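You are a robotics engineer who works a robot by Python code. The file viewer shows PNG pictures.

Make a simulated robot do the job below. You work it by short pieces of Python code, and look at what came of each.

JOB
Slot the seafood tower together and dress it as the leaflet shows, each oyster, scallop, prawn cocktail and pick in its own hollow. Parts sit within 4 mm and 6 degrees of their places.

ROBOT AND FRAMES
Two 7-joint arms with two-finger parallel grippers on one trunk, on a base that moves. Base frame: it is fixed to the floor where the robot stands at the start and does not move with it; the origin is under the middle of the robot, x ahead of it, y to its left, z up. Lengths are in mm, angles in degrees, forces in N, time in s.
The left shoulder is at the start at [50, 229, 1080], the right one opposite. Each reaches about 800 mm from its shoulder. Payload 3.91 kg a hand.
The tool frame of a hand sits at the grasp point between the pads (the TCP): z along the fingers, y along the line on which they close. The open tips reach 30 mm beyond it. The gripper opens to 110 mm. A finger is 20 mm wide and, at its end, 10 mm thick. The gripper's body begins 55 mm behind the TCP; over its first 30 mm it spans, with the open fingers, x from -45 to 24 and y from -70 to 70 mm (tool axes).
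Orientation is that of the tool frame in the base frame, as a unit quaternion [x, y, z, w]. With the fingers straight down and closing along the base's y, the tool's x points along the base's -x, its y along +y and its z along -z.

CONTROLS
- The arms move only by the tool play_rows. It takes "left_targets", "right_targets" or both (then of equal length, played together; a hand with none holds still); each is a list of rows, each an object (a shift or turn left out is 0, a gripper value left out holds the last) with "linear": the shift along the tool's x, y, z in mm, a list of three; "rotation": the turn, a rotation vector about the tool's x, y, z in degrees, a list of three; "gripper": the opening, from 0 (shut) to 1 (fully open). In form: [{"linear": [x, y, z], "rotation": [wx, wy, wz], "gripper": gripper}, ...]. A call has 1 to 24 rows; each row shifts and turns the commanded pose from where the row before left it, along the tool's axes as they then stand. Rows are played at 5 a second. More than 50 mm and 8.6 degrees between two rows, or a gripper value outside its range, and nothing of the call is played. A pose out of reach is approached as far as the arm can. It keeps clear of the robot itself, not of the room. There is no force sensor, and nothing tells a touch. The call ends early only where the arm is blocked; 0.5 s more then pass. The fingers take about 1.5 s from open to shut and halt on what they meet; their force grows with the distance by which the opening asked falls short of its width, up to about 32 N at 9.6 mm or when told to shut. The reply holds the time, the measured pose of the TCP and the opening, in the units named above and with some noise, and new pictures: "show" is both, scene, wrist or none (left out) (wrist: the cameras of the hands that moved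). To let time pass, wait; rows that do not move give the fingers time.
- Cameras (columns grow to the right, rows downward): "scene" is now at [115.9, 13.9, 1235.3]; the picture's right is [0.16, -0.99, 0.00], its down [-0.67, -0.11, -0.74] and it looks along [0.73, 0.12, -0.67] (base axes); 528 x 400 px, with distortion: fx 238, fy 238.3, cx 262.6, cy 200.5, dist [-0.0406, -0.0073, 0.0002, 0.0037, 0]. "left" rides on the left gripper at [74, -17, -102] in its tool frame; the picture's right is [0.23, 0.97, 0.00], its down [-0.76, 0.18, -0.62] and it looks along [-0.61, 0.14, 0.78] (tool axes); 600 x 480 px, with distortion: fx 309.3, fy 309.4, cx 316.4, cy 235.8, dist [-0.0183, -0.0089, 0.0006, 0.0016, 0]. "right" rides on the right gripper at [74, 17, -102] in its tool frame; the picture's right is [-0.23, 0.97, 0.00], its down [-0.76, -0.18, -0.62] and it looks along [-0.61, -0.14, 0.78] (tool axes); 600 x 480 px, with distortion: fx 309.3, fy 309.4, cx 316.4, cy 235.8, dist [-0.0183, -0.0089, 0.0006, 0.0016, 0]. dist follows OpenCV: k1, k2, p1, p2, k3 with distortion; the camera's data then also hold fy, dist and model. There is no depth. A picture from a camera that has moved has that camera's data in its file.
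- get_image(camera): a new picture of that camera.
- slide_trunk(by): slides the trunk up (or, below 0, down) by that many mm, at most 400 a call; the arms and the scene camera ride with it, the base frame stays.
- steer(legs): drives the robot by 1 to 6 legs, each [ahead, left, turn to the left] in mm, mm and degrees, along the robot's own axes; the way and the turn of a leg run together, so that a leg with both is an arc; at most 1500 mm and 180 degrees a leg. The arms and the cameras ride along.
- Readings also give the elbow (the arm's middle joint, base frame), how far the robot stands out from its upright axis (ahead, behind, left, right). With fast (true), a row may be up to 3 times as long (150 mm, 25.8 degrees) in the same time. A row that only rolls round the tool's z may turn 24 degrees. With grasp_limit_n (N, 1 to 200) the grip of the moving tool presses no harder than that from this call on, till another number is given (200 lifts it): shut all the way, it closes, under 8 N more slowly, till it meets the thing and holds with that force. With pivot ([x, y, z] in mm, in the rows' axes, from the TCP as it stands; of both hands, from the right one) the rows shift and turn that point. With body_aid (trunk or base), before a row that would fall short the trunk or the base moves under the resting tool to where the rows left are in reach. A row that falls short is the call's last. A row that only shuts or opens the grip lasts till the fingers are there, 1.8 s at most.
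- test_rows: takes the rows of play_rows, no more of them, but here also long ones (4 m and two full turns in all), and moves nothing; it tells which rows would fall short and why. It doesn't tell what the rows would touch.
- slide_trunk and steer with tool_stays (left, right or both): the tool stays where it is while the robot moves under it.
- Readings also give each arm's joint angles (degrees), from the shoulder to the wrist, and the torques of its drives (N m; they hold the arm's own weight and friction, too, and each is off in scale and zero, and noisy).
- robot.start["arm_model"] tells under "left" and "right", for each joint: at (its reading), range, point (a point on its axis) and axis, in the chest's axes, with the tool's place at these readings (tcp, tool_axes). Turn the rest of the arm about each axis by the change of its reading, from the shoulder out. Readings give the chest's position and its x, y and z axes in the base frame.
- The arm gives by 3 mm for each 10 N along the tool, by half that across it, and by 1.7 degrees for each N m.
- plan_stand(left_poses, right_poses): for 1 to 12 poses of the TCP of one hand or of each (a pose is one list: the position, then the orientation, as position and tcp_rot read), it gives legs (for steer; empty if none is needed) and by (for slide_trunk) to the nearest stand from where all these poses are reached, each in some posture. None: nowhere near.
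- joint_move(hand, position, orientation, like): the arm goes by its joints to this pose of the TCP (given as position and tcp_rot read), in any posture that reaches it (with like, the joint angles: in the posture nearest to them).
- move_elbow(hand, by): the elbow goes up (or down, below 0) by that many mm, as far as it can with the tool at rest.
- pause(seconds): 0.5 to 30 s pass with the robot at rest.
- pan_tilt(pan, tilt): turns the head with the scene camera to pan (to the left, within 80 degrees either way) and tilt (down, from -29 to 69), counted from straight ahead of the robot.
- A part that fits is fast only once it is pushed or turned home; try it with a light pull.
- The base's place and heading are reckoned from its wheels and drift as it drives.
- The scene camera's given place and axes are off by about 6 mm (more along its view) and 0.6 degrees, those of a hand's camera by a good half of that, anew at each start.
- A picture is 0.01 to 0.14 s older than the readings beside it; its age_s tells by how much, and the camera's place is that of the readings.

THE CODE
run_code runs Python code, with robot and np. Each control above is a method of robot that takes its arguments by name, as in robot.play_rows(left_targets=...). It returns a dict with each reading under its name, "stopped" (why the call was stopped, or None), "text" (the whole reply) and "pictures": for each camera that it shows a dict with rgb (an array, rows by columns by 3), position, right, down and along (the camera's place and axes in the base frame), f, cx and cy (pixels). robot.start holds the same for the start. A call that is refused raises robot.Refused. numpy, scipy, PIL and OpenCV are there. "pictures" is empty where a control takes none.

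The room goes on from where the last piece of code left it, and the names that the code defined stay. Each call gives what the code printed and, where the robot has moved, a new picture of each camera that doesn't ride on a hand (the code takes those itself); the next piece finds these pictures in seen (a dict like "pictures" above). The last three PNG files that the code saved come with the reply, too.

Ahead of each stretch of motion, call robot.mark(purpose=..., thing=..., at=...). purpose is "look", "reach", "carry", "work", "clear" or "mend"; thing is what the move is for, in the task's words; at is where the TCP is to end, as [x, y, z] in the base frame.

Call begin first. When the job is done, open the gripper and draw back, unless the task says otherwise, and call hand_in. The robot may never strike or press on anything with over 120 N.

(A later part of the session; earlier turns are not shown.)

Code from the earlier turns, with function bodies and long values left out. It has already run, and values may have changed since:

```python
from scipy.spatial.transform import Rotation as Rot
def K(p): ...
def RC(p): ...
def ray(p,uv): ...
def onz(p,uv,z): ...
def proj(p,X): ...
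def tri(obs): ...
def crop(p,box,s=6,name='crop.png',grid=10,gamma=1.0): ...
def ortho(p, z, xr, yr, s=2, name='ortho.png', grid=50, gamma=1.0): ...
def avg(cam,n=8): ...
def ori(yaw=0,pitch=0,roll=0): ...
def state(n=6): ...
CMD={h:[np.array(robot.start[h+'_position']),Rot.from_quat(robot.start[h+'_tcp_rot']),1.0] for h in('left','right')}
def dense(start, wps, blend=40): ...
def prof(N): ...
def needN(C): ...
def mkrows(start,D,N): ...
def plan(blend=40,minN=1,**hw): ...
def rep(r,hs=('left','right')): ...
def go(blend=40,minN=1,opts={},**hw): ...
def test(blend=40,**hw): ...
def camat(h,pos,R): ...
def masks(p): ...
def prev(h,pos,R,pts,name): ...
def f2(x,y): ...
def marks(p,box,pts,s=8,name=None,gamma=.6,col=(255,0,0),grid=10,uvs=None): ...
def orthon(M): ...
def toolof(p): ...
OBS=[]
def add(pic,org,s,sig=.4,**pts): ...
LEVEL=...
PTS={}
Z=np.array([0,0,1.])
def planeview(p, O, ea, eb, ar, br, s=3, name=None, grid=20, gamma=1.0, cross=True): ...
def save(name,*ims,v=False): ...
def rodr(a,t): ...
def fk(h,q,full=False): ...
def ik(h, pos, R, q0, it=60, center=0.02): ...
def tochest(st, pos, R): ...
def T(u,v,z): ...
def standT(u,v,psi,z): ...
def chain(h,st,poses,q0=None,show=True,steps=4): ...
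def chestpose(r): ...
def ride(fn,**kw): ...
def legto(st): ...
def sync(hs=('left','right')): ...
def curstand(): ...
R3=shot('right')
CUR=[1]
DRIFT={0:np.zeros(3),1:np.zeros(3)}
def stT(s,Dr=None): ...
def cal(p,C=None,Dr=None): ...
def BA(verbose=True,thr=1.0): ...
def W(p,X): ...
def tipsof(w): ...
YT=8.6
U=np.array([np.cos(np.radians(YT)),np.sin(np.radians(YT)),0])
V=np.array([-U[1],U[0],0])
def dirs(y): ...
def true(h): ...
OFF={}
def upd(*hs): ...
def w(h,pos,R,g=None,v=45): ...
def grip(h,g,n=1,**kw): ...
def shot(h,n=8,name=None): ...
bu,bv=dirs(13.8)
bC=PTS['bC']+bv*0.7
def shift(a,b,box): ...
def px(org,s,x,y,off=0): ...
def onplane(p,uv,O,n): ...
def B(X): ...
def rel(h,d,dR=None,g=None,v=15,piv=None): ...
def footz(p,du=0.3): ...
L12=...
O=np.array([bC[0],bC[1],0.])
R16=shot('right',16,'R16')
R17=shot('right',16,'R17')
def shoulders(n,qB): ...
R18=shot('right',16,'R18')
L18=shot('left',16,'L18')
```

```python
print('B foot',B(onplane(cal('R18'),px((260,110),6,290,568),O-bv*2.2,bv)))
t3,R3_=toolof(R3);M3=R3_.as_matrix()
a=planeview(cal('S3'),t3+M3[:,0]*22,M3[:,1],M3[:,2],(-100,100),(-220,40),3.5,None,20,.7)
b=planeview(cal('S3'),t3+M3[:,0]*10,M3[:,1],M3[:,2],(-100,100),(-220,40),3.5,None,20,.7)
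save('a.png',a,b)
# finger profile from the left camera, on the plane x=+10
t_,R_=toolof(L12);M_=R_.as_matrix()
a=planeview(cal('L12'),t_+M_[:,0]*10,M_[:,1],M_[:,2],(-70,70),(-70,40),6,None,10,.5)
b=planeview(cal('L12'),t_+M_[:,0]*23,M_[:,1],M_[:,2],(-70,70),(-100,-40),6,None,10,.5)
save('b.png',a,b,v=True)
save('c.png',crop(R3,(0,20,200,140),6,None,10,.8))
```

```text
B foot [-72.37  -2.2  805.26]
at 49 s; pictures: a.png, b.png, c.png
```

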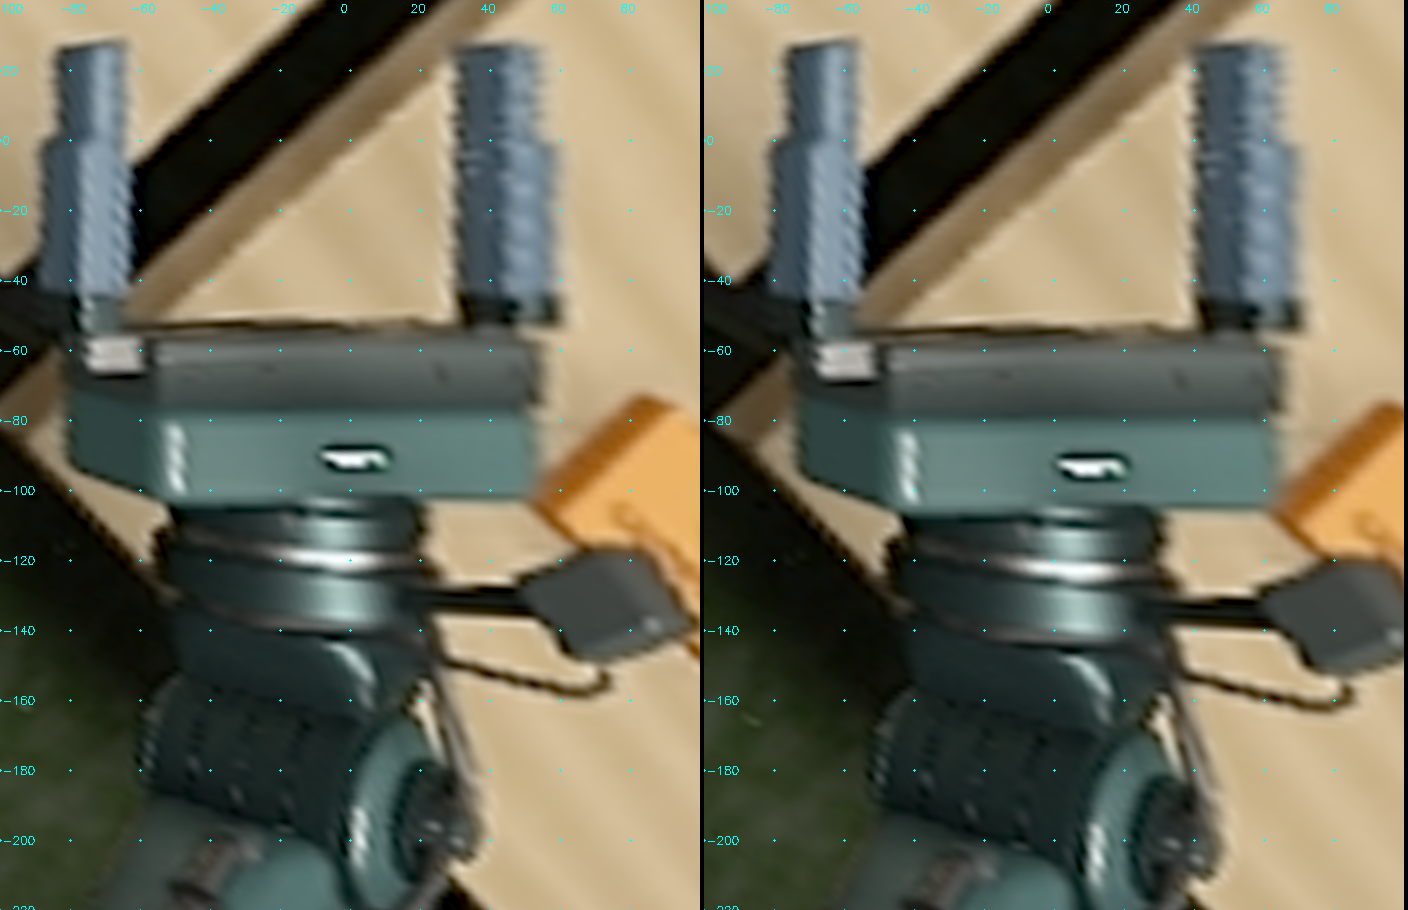

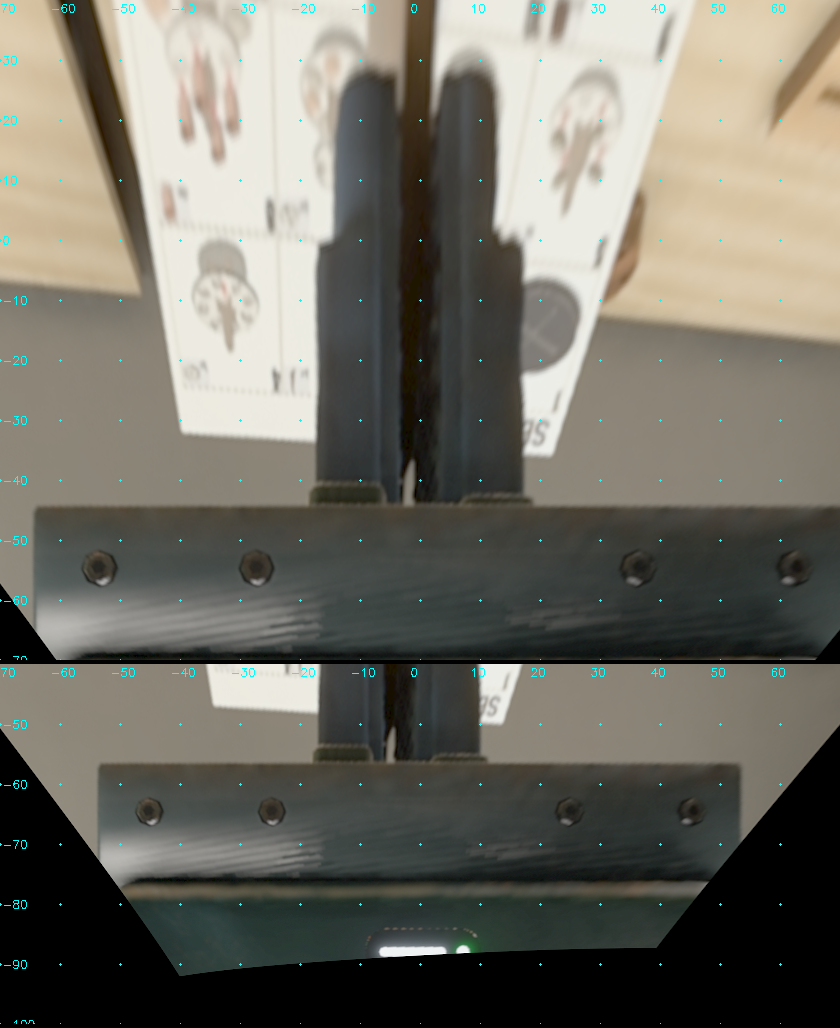

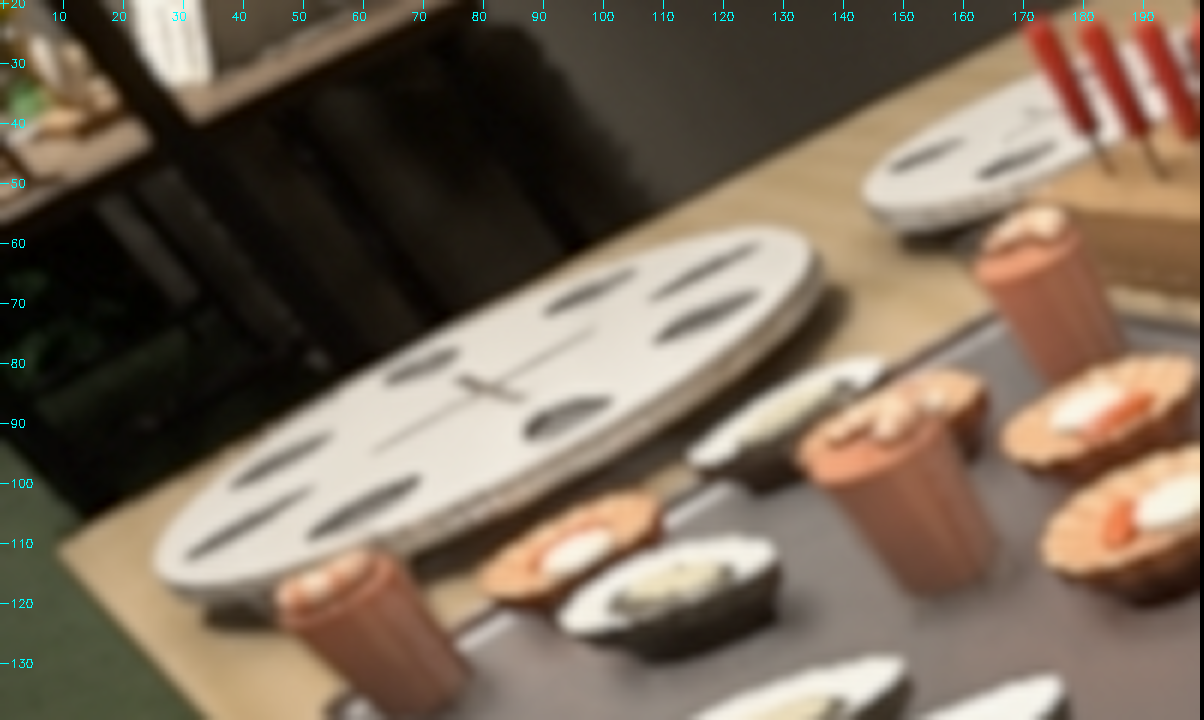

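```python
add('R3',(0,20),6,.5,gC=(490,390),gFR=(363,507),gBL=(592,292),gBR=(707,317),gFL=(281,460),gOR=(567,419),gOL=(421,367),sFL=(926,156),sFR=(1017,160))
add('S1',(30,160),6,.35,gBR=(562,118),gFL=(138,312),gOR=(553,209),gOL=(179,207))
add('R12',(200,0),4,.5,sC=(45,435),sBL=(57,397),sBR=(122,412),sFR=(28,472),rFRb=(231,620),s1=(188,792),s2=(121,706),s3=(15,686),lBL=(668,692) )
OBS[:]=[o for o in OBS if not(o[0]=='R12' and o[1]=='lBL')]
LEVEL[1]=['gC','gN','gF','gR','gL','gFR','gBL','gBR','gFL','gOR','gOL'];LEVEL.append(['sFL','sFR','sBL','sBR','sC'])
BA(verbose=['gC','gN','gF','gL','gR','gFR','gBL','gBR','gFL','sC','sFL','sFR','sBL','sBR','rFLb','rFRb','bC'])
for uv in[(0,241.5),(150,244.8),(443,250)]:
    X=onz(cal('S1'),uv,750.4);print('table',X@U,X@V)
X=onz(cal('R3'),(9.2,111.2),750.4);print('corner',X@U,X@V)
# side view of the rim where it faces the right camera
c=cal('R3');g=PTS['gC'].copy();d=g-c['position'];d[2]=0;d/=np.linalg.norm(d);e=np.cross(d,Z);g[2]=0
a=planeview(c,g-d*145,e,Z,(-60,60),(735,800),8,None,5,.8)
c=cal('L1');g=PTS['sC'].copy();d=g-c['position'];d[2]=0;d/=np.linalg.norm(d);e=np.cross(d,Z);g[2]=0
b=planeview(c,g-d*94.5,e,Z,(-60,60),(735,800),8,None,5,.8)
save('a.png',a,b,v=True)
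save('b.png',planeview(cal('L1'),PTS['sC'],-V,U,(-40,40),(-40,40),10,None,10,.8),planeview(cal('L0'),PTS['gC'],-V,U,(-60,60),(-60,60),6,None,10,.8))
```

```text
scene [-1.69 -4.6  -0.2  -0.31 -0.83  0.31] +- [1.   0.96 0.66 0.07 0.07 0.04]
left [ 0.48  2.57  4.71  0.1  -0.41  0.01] +- [0.23 0.39 0.5  0.06 0.05 0.06]
right [-5.28  0.12 -1.19  0.18 -0.06  0.05] +- [0.27 0.4  0.47 0.05 0.05 0.04]
finger [-1.01 -0.34  0.64] cost 94.97072590599412 314 {0: array([2.1 , 5.01, 0.63]), 1: array([0., 0., 0.])}
  resid R3 ph4 [0.23 1.28]
  resid R3 ph3 [-0.07  1.51]
  resid R3 o2 [-1.2   0.35]
  resid S1 rFRt [-1.08 -0.29]
  resid R1 [-10.  55.  30.] [-1.11 -1.53]
gC [563.84 657.73 769.47] +- [1.06 1.63 0.94] uv 655.9 566.0
gN [511.52 648.88 769.53] +- [1.14 1.55 0.97] uv 602.8 565.1
gF [617.3  663.76 769.56] +- [1.38 1.66 0.97] uv 709.6 564.0
gL [556.31 710.02 769.55] +- [1.26 1.76 0.97] uv 656.2 618.8
gR [572.78 602.74 769.55] +- [1.22 1.44 0.97] uv 656.5 510.3
gFR [498.06 567.61 769.64] +- [0.9  1.23 0.93] uv 577.3 486.7
gBL [628.27 743.64 769.52] +- [1.24 1.8  0.95] uv 732.4 641.3
gBR [650.87 591.56 769.59] +- [1.31 1.78 0.93] uv 732.0 487.6
gFL [475.91 720.1  769.54] +- [1.16 1.88 0.95] uv 578.2 640.8
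sC [838.65 643.13 770.61] +- [1.1  1.03 0.95] uv 925.4 510.5
sFL [784.49 683.5  770.5 ] +- [0.98 1.08 0.93] uv 877.9 558.5
sFR [798.02 590.12 770.66] +- [0.93 0.84 0.9 ] uv 877.3 464.2
sBL [877.81 697.5  770.56] +- [1.23 1.21 0.96] uv 972.2 558.4
sBR [891.56 603.87 770.59] +- [1.21 0.98 0.94] uv 971.8 463.8
rFLb [764.37 483.63 750.3 ] +- [0.98 0.72 0.93] uv 828.1 363.9
rFRb [792.17 296.36 750.46] +- [0.8 0.6 0.8] uv 827.6 174.6
bC [ 713.79 -161.68  772.64] +- [0.64 0.57 0.55] uv 681.6 -266.6
table 474.83517258283325 757.0275059703326
table 481.7824370075638 303.8883283301712
table 476.8313234239149 -435.97235398090595
corner 487.0796507375444 827.9596942254784
at 49 s; pictures: a.png, b.png
```

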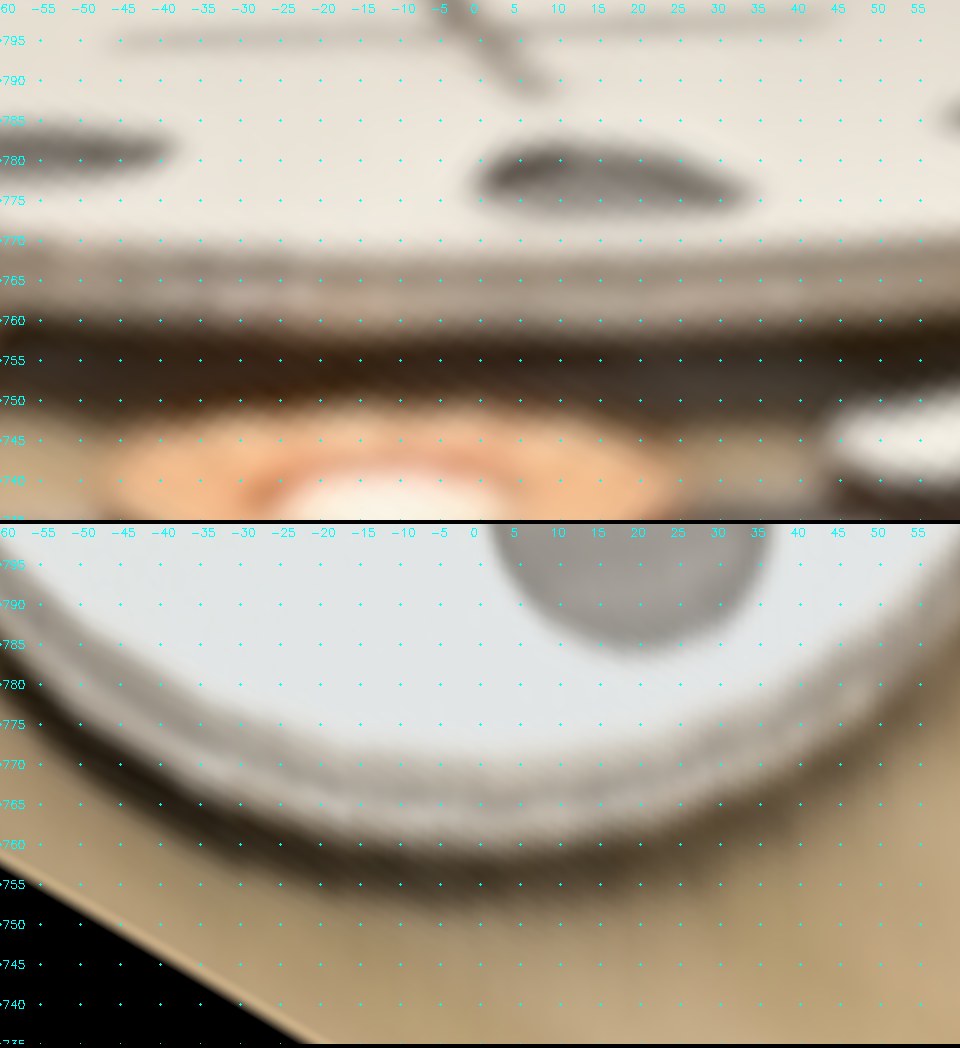

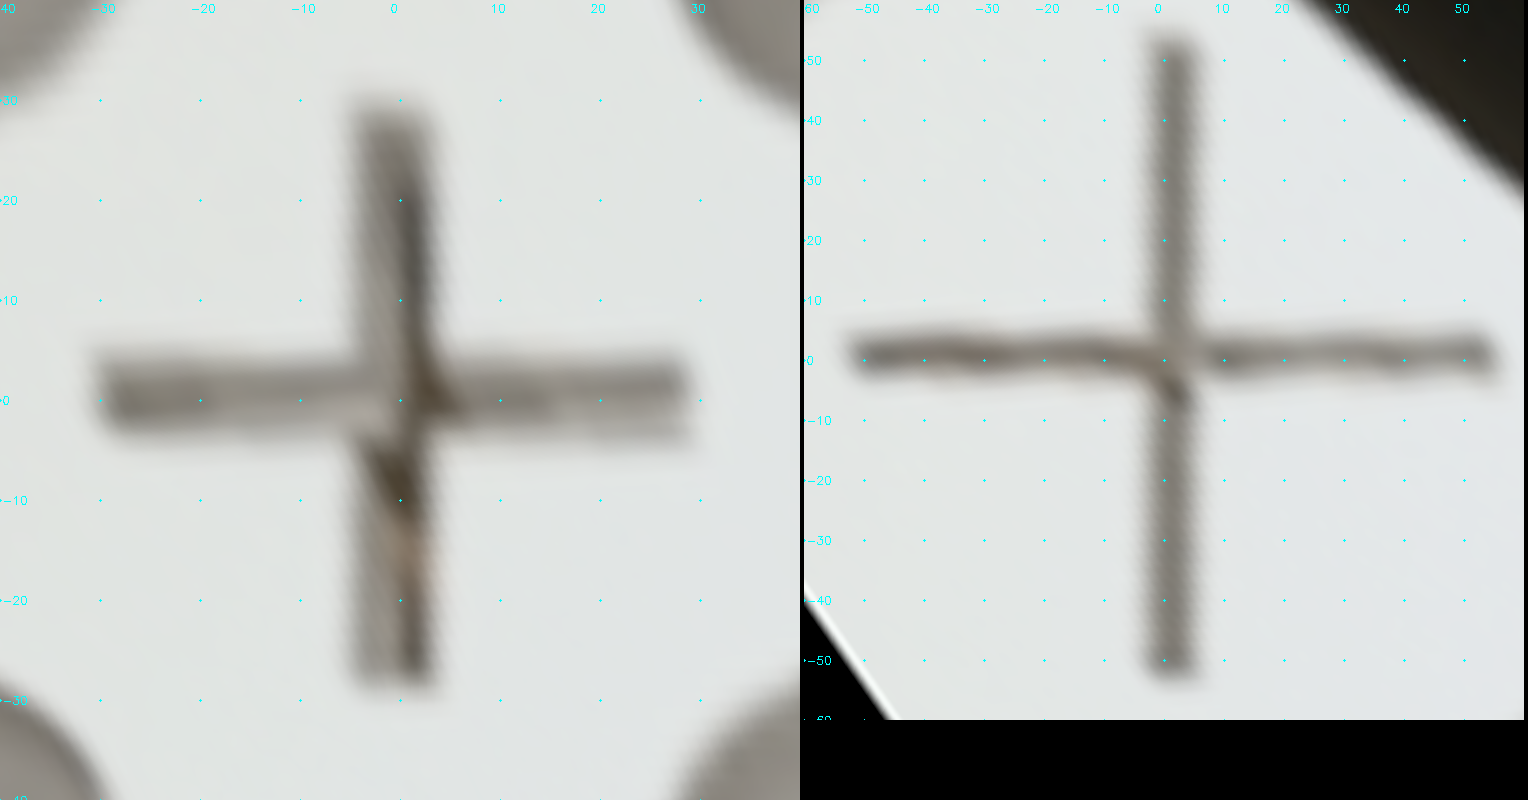

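```python
def ortier(phi,th):
    d,_=dirs(phi);t=np.radians(th);z=d*np.cos(t)-Z*np.sin(t);y=d*np.sin(t)+Z*np.cos(t)
    return Rot.from_matrix(np.array([np.cross(y,z),y,z]).T)
bu_,bv_=bC@U,bC@V
for G in[standT(20,220,0,1180),standT(20,300,0,1180),standT(-20,260,0,1130)]:
    print(G)
    o=chain('left',G,[('pre',T(520,566,900),ortier(YT,72)),('hook',T(510,566,792),ortier(YT,72)),('drag',T(440,566,792),ortier(YT,72)),('back',T(380,566,775),ortier(YT,0)),('pinch',T(452,566,765),ortier(YT,0)),('lift',T(452,566,1050),ortier(YT,0))])
for Ts in[standT(40,-150,0,1180),standT(30,-250,0,1180),standT(40,-200,5,1230)]:
    print(Ts)
    chain('left',Ts,[('up',O-bu*132+Z*1050,ortier(13.8,0)),('seat',O-bu*132+Z*812,ortier(13.8,0))],q0=o[-1][0])
    chain('right',Ts,[('look',O-bu*13+Z*1110,ori(13.8,30,180)),('look2',O-bv*13+Z*1110,ori(75,30,180))])
```

```text
(np.float64(-13.122647936675978), np.float64(220.51711069921546), 8.6, 1180)
pre        err   0.0 margin   43 q [ 77.  65. -92. 101.  70. -64. -50.] elbow(chest) [193. 503. -33.]
hook       err   0.0 margin   51 q [ 54.  60. -79.  93.  58. -56. -50.] elbow(chest) [190. 488. -98.]
drag       err   0.0 margin   36 q [ 42.  69. -73. 108.  51. -56. -43.] elbow(chest) [139. 512. -91.]
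back       err   0.0 margin   48 q [ -4.  60. -63.  96. -89. -66.  55.] elbow(chest) [  48.  489. -170.]
pinch      err   0.0 margin   58 q [  5.  54. -61.  86. -89. -57.  56.] elbow(chest) [  78.  469. -195.]
lift       err   0.0 margin    7 q [ 10.  95. -45. 137. -45. -56.  33.] elbow(chest) [ 62. 539.  14.]
(np.float64(-25.085475412172745), np.float64(299.61762118297594), 8.6, 1180)
pre        err   0.0 margin   40 q [ 79.  56. -94. 104.  66. -68. -36.] elbow(chest) [235. 476. -38.]
hook       err   0.0 margin   47 q [ 56.  52. -82.  97.  52. -62. -38.] elbow(chest) [ 222.  461. -114.]
drag       err   0.0 margin   32 q [ 45.  60. -76. 112.  44. -65. -31.] elbow(chest) [ 176.  486. -120.]
back       err   0.0 margin   44 q [ -0.  52. -68. 100. -86. -68.  41.] elbow(chest) [  57.  461. -206.]
pinch      err   0.0 margin   54 q [  6.  46. -62.  90. -85. -58.  43.] elbow(chest) [  83.  438. -227.]
lift       err   0.0 margin    2 q [ 11.  73. -42. 142. -36. -62.   4.] elbow(chest) [  85.  521. -100.]
(np.float64(-58.654316916304595), np.float64(254.08595220334732), 8.6, 1130)
pre        err   0.0 margin   44 q [ 84.  57. -91.  95.  75. -71. -49.] elbow(chest) [236. 477. -19.]
hook       err   0.0 margin   52 q [ 63.  54. -81.  91.  62. -63. -48.] elbow(chest) [228. 468. -86.]
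drag       err   0.0 margin   36 q [ 54.  63. -76. 108.  56. -66. -41.] elbow(chest) [180. 497. -88.]
back       err   0.0 margin   37 q [  6.  62. -67. 107. -78. -64.  42.] elbow(chest) [  74.  493. -162.]
pinch      err   0.0 margin   48 q [ 11.  54. -61.  96. -77. -53.  42.] elbow(chest) [  98.  469. -192.]
lift       err   0.0 margin    6 q [ 25.  82. -42. 138. -21. -53.   6.] elbow(chest) [ 89. 534. -47.]
(np.float64(61.98055675843666), np.float64(-142.3320434193025), 8.6, 1180)
up         err   0.0 margin    9 q [ 42. -14. -69.  84. -52. -84. -20.] elbow(chest) [ 254.  135. -215.]
seat       err   0.0 margin    2 q [ 32. -21. -79.  37. -68. -73.  24.] elbow(chest) [ 202.   98. -237.]
look       err   0.0 margin   41 q [ 103.   26.  -94.   76. -101.   74.   48.] elbow(chest) [ 331. -345.   65.]
look2      err   0.0 margin   37 q [ 96.  25. -83.  53. -73.  78. -38.] elbow(chest) [ 338. -340.   35.]
(np.float64(67.04652729233756), np.float64(-242.70303495844016), 8.6, 1180)
up         err   0.0 margin   23 q [ 35.   0. -60. 102. -50. -78. -27.] elbow(chest) [ 235.  214. -249.]
seat       err   0.0 margin   22 q [ 25.  -1. -69.  64. -72. -67.  15.] elbow(chest) [ 187.  203. -278.]
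look       err   0.0 margin   31 q [ 103.    8.  -95.   62. -100.   74.   51.] elbow(chest) [ 351. -255.   70.]
look2      err   0.0 margin   32 q [ 97.   9. -82.  42. -76.  76. -34.] elbow(chest) [ 357. -259.   39.]
(np.float64(69.45732393062214), np.float64(-191.7698624716528), 13.6, 1230)
up         err   0.0 margin   14 q [ 35.  -9. -70.  86. -55. -77. -16.] elbow(chest) [ 231.  160. -243.]
seat       err  33.9 margin    1 q [ 30. -22. -81.  24. -75. -67.  37.] elbow(chest) [ 192.   95. -241.]
look       err   0.0 margin   42 q [  99.   27.  -95.   81. -107.   73.   57.] elbow(chest) [ 332. -352.   41.]
look2      err   0.0 margin   44 q [ 91.  30. -83.  63. -78.  71. -29.] elbow(chest) [ 329. -366.    7.]
at 49 s; pictures: none, as the robot has not moved
```

```python
robot.mark(purpose='clear',thing='panel with the bottom slot',at=[float(a) for a in CMD['left'][0]-bu*60+Z*95])
r=go(left=[rel('left',Z*2.5,g=.17,v=6)],minN=2)
r=go(blend=20,left=[rel('left',-bu*14+Z*35,g=.3,v=25),rel('left',-bu*60+Z*95,g=.36)])
R19=shot('right',16,'R19');S19=shot('scene',16,'S19');L19=shot('left',16,'L19')
save('a.png',crop(R19,(240,0,440,270),4,None,20,.7),crop(L19,(200,0,460,300),3,None,20,.7))
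G=standT(-10,245,0,1231);lg=legto(G);print(lg)
robot.mark(purpose='reach',thing='large tier',at=[float(a) for a in T(515,566,800)])
r=ride(robot.steer,legs=[lg])
CUR[0]=2;DRIFT[2]=np.zeros(3)
S20=shot('scene',16,'S20');L20=shot('left',8,'L20');R20=shot('right',8,'R20')
save('b.png',L20['rgb'],R20['rgb'])
marks(cal('S20'),(60,120,500,330),np.array(list(PTS.values())),3,'c.png',.8,grid=20)
```

```text
left t 49.5 pos [694.5, -164.7, 994.2] err [ 1.05  1.73 -1.42] rot err [0.35 0.36 0.11] w 18.9 
   q [96.0, -3.3, -108.4, 68.7, 91.1, -78.2, 106.3] elb [633.8, 116.5, 1255.9] tq [16.2, 0.36, 5.49, -1.22, -0.19, -0.09, -0.12]
left t 51.6 pos [636.4, -179.4, 1091.0] err [1.22 1.34 0.38] rot err [ 0.16 -0.01  0.08] w 40.1 
   q [106.1, -5.3, -101.1, 75.4, 97.8, -87.0, 113.1] elb [619.9, 110.1, 1312.7] tq [14.98, 1.52, 5.94, -1.91, -0.15, -0.18, -0.2]
[-301.8090301177679, 152.67882212410464, 28.700000000000003]
left t 54.1 pos [405.4, 223.7, 1091.8] err [0.45 1.76 0.38] rot err [0.02 0.07 0.6 ] w 40.1 
   q [106.1, -5.3, -101.1, 75.3, 97.8, -87.1, 113.0] elb [258.2, 469.7, 1309.9] tq [14.31, 0.9, 5.91, -1.8, -0.24, -0.1, -0.11]
right t 54.1 pos [426.3, 101.8, 952.4] err [0.44 0.5  0.9 ] rot err [ 0.22 -0.24  0.07] w 109.8 
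   q [42.3, 64.9, -66.6, 95.7, -33.7, 39.3, -92.9] elb [161.9, -232.5, 1125.1] tq [8.39, 6.64, 7.9, 3.18, 0.59, 0.07, 0.13]
[-63.7, 244.0, 7.7] [-62.8, 244.7, 1229.2] [-449.0, 54.0]
at 54 s; pictures: scene, a.png, b.png, c.png
```

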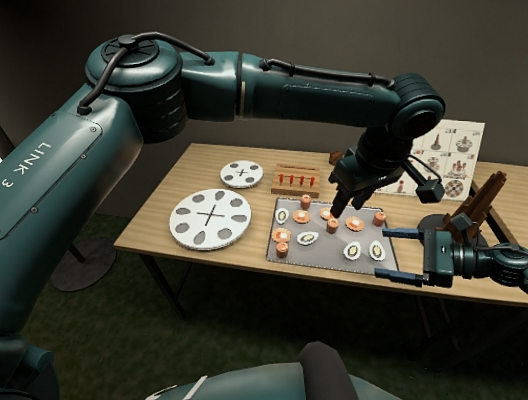

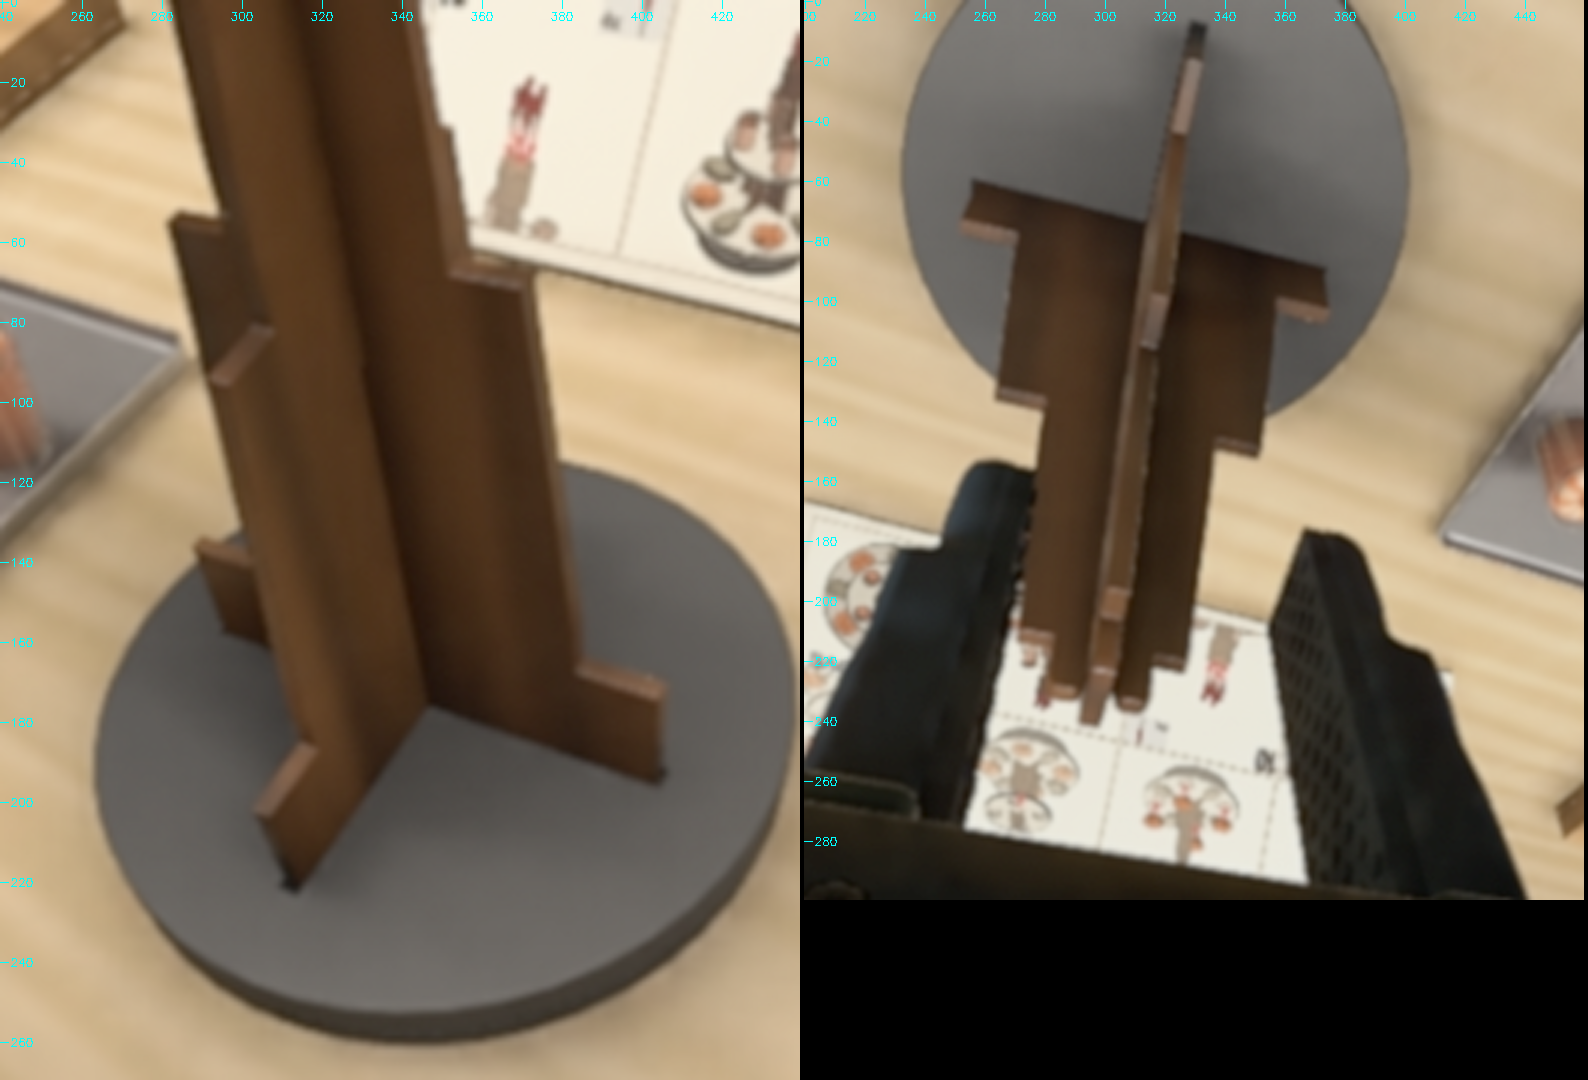

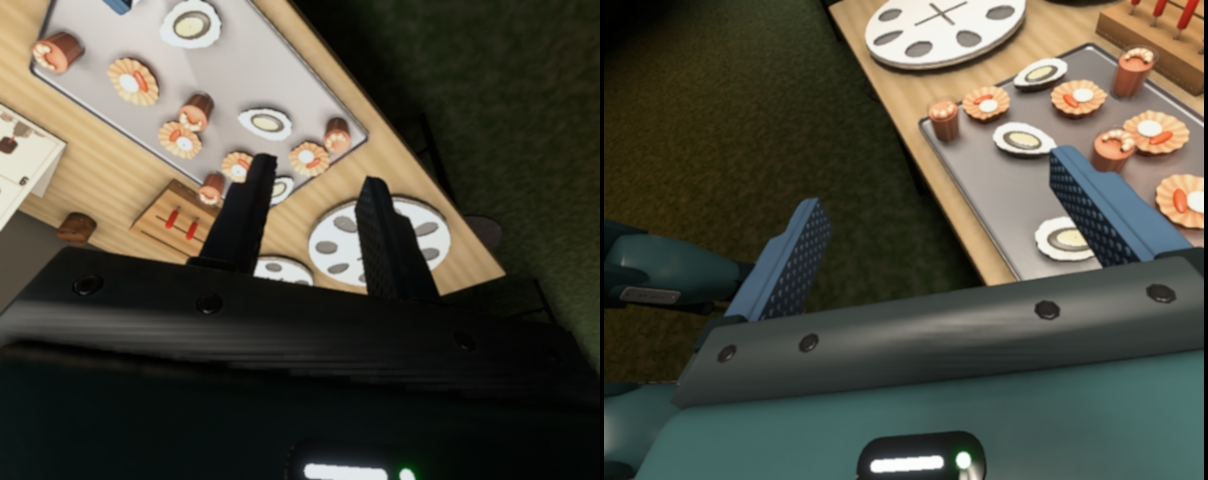

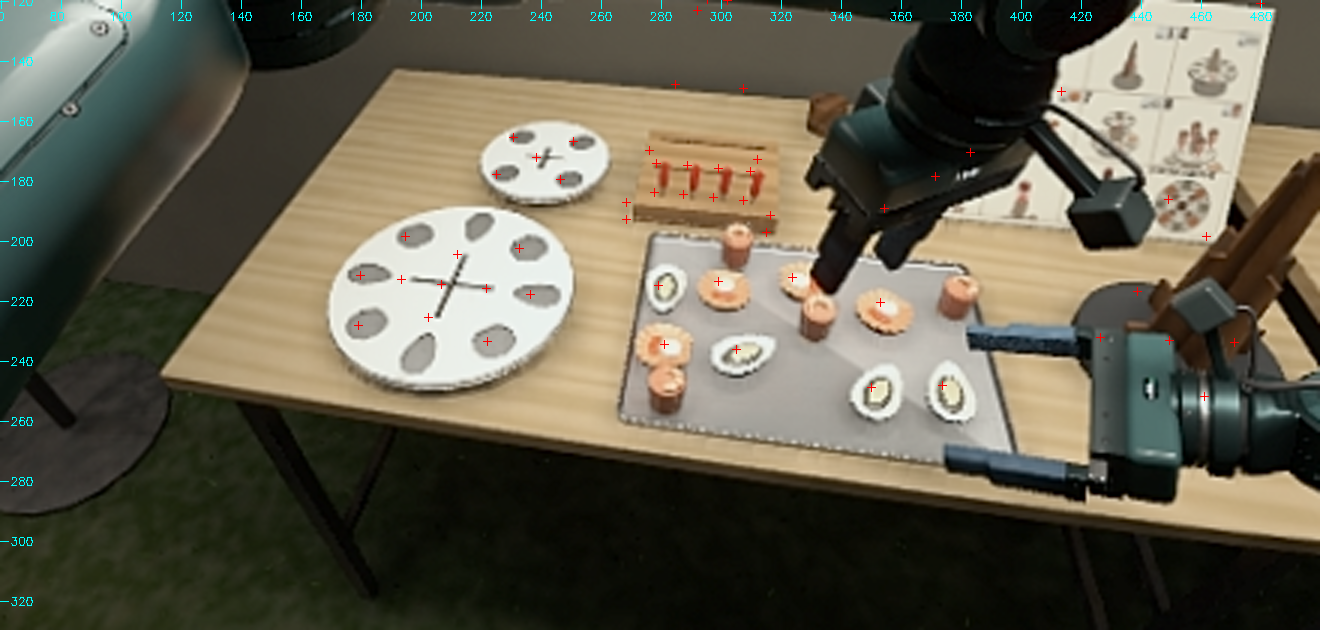

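```python
OFF['left']=(np.array([0.5,1.5,0.5]),Rot.identity())
wp=[w('left',T(490,555,865),ortier(YT,74),.25)]
t=test(left=wp)
if 'every row' in t['text']:
    r=go(left=wp);upd()
    L21=shot('left',16,'L21');S21=shot('scene',16,'S21');R21=shot('right',16,'R21')
    allp=np.array(list(PTS.values()))
    marks(cal('L21'),(100,0,600,320),allp,3,'a.png',.9,grid=20)
    marks(cal('S20'),(160,150,400,275),allp,6,'b.png',.9,grid=20)
    marks(cal('R20'),(230,0,600,270),allp,4,'c.png',.9,grid=20)
```

```text
17 every row is in reach
left t 58.7 pos [396.7, 621.9, 862.2] err [-4.3   1.37 -2.3 ] rot err [-0.01  0.18  0.74] w 27.6 
   q [89.1, 51.4, -123.1, 92.6, 72.3, -45.8, -36.8] elb [127.3, 735.6, 1211.5] tq [12.64, -0.75, 5.93, -0.45, -0.09, 0.15, -0.19]
left true [398.24 622.28 864.56] off [-2.76  1.74  0.06] [-0.08  0.14  0.72]
right true [425.75 100.63 950.86] off [-0.11 -0.67 -0.64] [-0.07 -0.28  0.2 ]
at 59 s; pictures: scene, a.png, b.png, c.png
```

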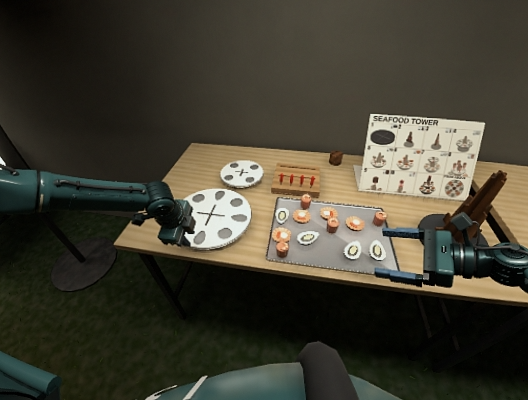

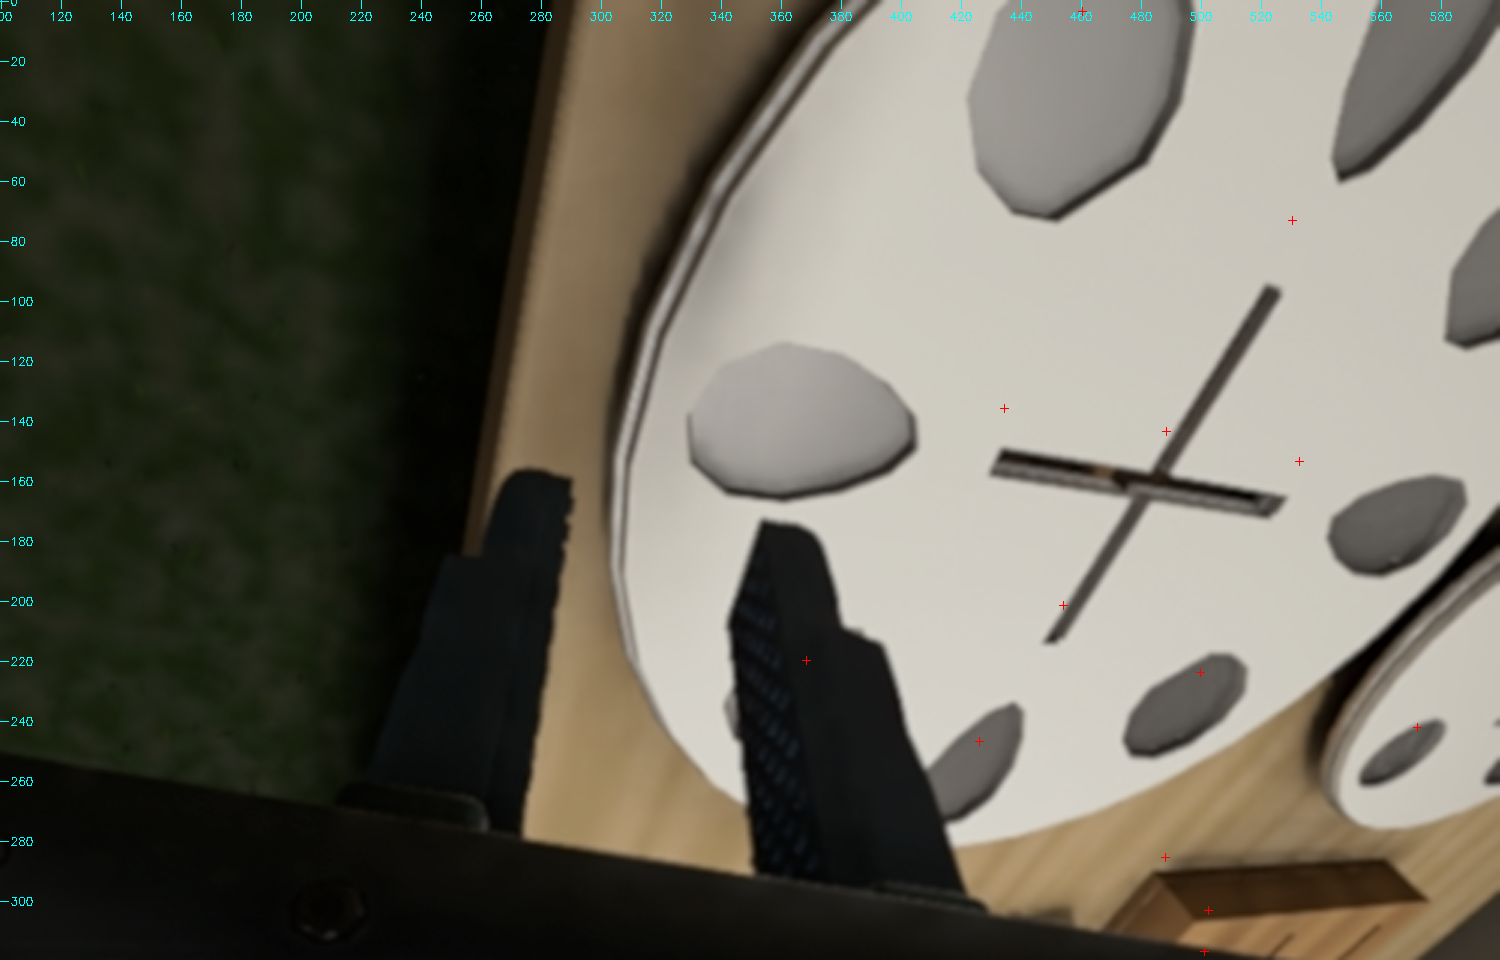

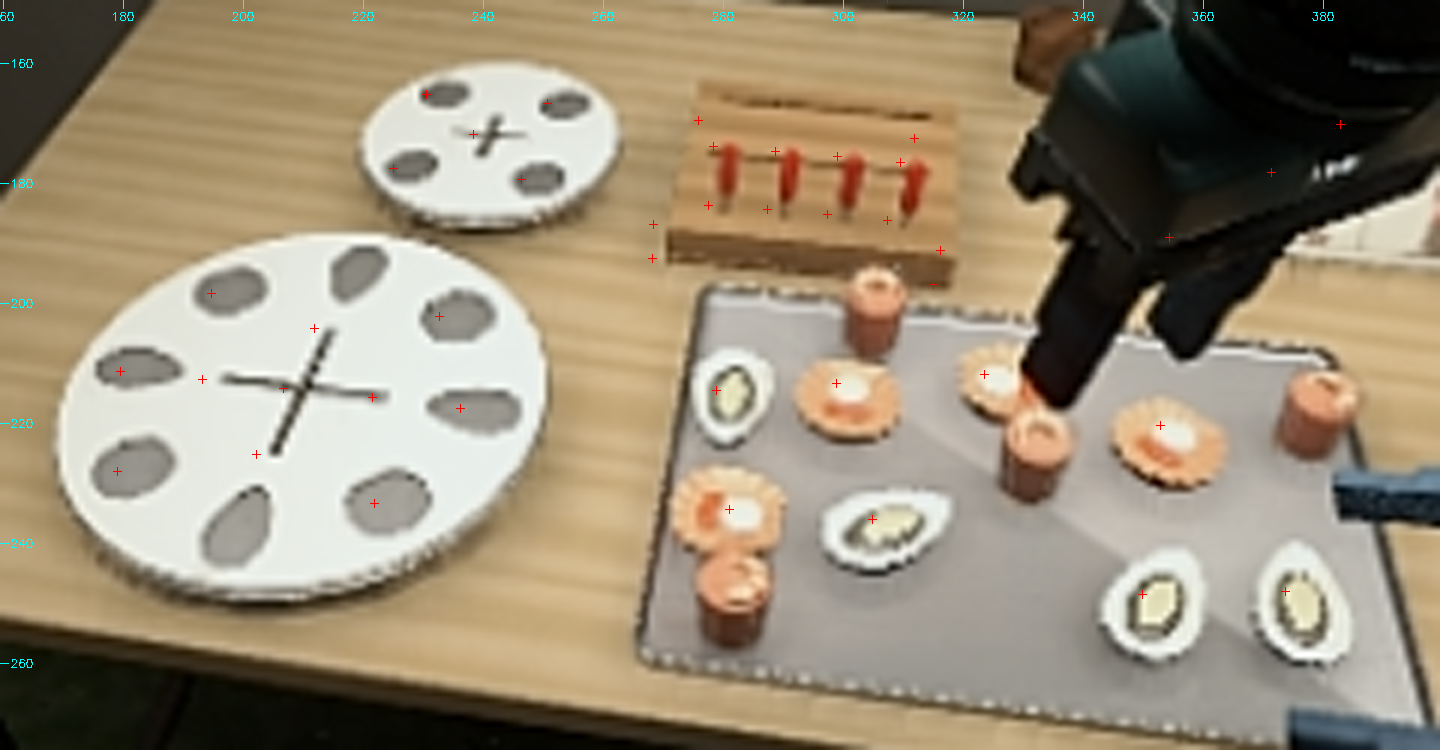

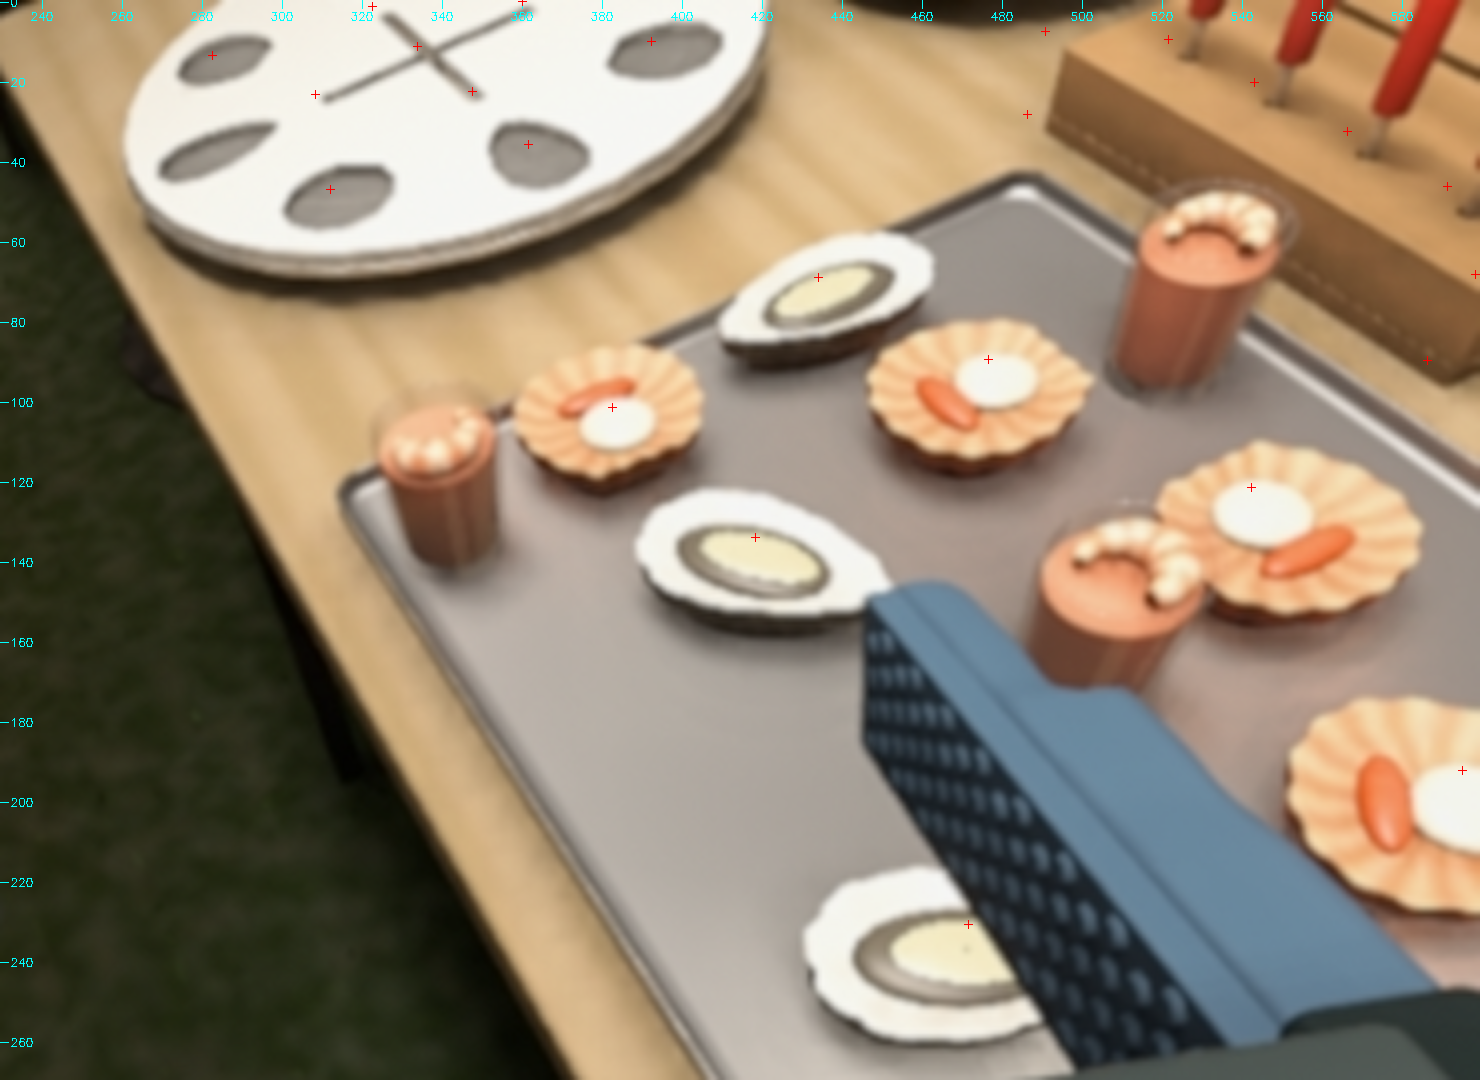

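```python
add('L21',(100,0),3,.6,gC=(1153,484),gN=(996,462),gF=(1279,507),gL=(1274,288),gR=(1050,642),gBR=(1186,704),sFR=(1402,751),rFLt=(1193,922),rFLb=(1155,873))
add('S20',(160,150),6,.35,gC=(303,388),gN=(274,457),gF=(332,327),gL=(220,378),gR=(388,398),gFL=(133,467),gFR=(388,502),gBL=(231,290),gBR=(457,314),sC=(489,134),sFL=(412,166),sFR=(539,179),sBL=(445,94),sBR=(565,104),
  rFLb=(666,263),rFRb=(951,288),ph1=(725,206),ph2=(785,212),ph3=(846,217),ph4=(906,221),o1=(1301,602),o2=(1159,604),o3=(889,524),o4=(733,392),s1=(1174,433),s3=(851,390),s4=(739,513))
add('R20',(230,0),4,.5,gC=(429,53),gN=(322,100),gF=(533,8),gL=(386,14),gR=(479,98),gFL=(224,60),gFR=(339,196),gBR=(665,52),rFLt=(1066,46),rFLb=(1047,129),ph1=(1190,52),ph2=(1276,99),ph3=(1370,152),o4=(830,289),o3=(761,556),s4=(617,423),s3=(996,380),s2=(1263,513))
DRIFT[1]=np.array([0,-10,0.]);DRIFT[0]=DRIFT[0]+[0,-10,0]
BA(verbose=['gC','gN','gF','gL','gR','gFR','gBL','gBR','gFL','sC','sFL','sFR','sBL','sBR','rFLb','rFRb','bC','bN','bF'],thr=1.3)
gC=PTS['gC'].copy();d=PTS['gF']-PTS['gN'];e=PTS['gL']-PTS['gR'];gy=(np.degrees(np.arctan2(d[1],d[0]))+np.degrees(np.arctan2(-e[0],e[1])))/2;print(gy)
gu,gv=dirs(gy)
planeview(cal('L21'),gC,-gv,gu,(-80,80),(-200,70),4.5,'a.png',10,1.2)
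save('b.png',planeview(cal('L21'),gC-gv*18,gu,Z,(-160,-60),(-25,15),10,None,5,1),crop(L21,(290,100,420,200),8,None,10,1),v=True)
```

```text
scene [-2.86 -4.63 -0.13 -0.31 -0.75  0.35] +- [0.9  0.85 0.49 0.06 0.06 0.03]
left [ 0.46  2.27  5.13  0.08 -0.44 -0.03] +- [0.22 0.36 0.39 0.05 0.04 0.04]
right [-5.13  0.33 -1.61  0.24 -0.09  0.06] +- [0.28 0.36 0.41 0.04 0.03 0.03]
finger [-0.78 -0.34  0.66] cost 142.38680272691442 422 {0: array([-2.59, -4.72, -0.32]), 1: array([ -5.5 , -10.  ,  -0.93]), 2: array([0., 0., 0.])}
  resid L21 rFLt [0.43 1.42]
  resid R3 ph4 [0.5  1.44]
  resid R3 ph3 [0.2  1.81]
  resid R3 o2 [-1.4   0.17]
  resid R1 [-10.  55.  30.] [-1.74 -1.75]
gC [566.61 645.19 772.24] +- [0.56 0.55 0.47] uv 656.7 553.2
gN [513.84 637.3  772.46] +- [0.56 0.53 0.48] uv 603.4 553.3
gF [618.82 650.9  772.2 ] +- [0.59 0.47 0.45] uv 709.2 551.0
gL [559.67 696.76 772.4 ] +- [0.57 0.51 0.49] uv 657.6 605.2
gR [573.62 591.61 772.17] +- [0.54 0.48 0.44] uv 655.6 499.2
gFR [499.78 558.43 771.93] +- [0.57 0.83 0.5 ] uv 577.7 477.4
gBL [632.22 730.8  771.96] +- [0.98 1.15 0.53] uv 734.4 628.0
gBR [652.37 579.6  771.83] +- [0.61 0.55 0.46] uv 731.7 475.5
gFL [480.24 710.57 771.87] +- [0.72 1.13 0.52] uv 581.1 630.8
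sC [841.89 629.8  771.63] +- [0.91 0.79 0.7 ] uv 926.6 496.8
sFL [788.53 670.66 771.61] +- [0.8  0.77 0.68] uv 879.9 545.2
sFR [800.67 577.83 771.61] +- [0.68 0.52 0.59] uv 878.1 451.6
sBL [881.7  683.08 771.61] +- [1.02 0.88 0.7 ] uv 973.9 543.6
sBR [893.98 589.72 771.61] +- [1.01 0.78 0.7 ] uv 972.1 449.4
rFLb [766.12 472.57 750.22] +- [0.64 0.51 0.61] uv 828.2 352.7
rFRb [790.35 284.98 750.74] +- [0.7  0.59 0.62] uv 824.1 163.6
bC [ 704.31 -171.61  772.63] +- [1.06 0.66 0.51] uv 670.7 -275.0
bN [ 630.07 -187.52  772.52] +- [1.01 0.64 0.5 ] uv 594.9 -279.6
bF [ 777.15 -153.29  772.56] +- [1.13 0.7  0.51] uv 745.5 -267.8
7.468756317976444
at 59 s; pictures: a.png, b.png
```

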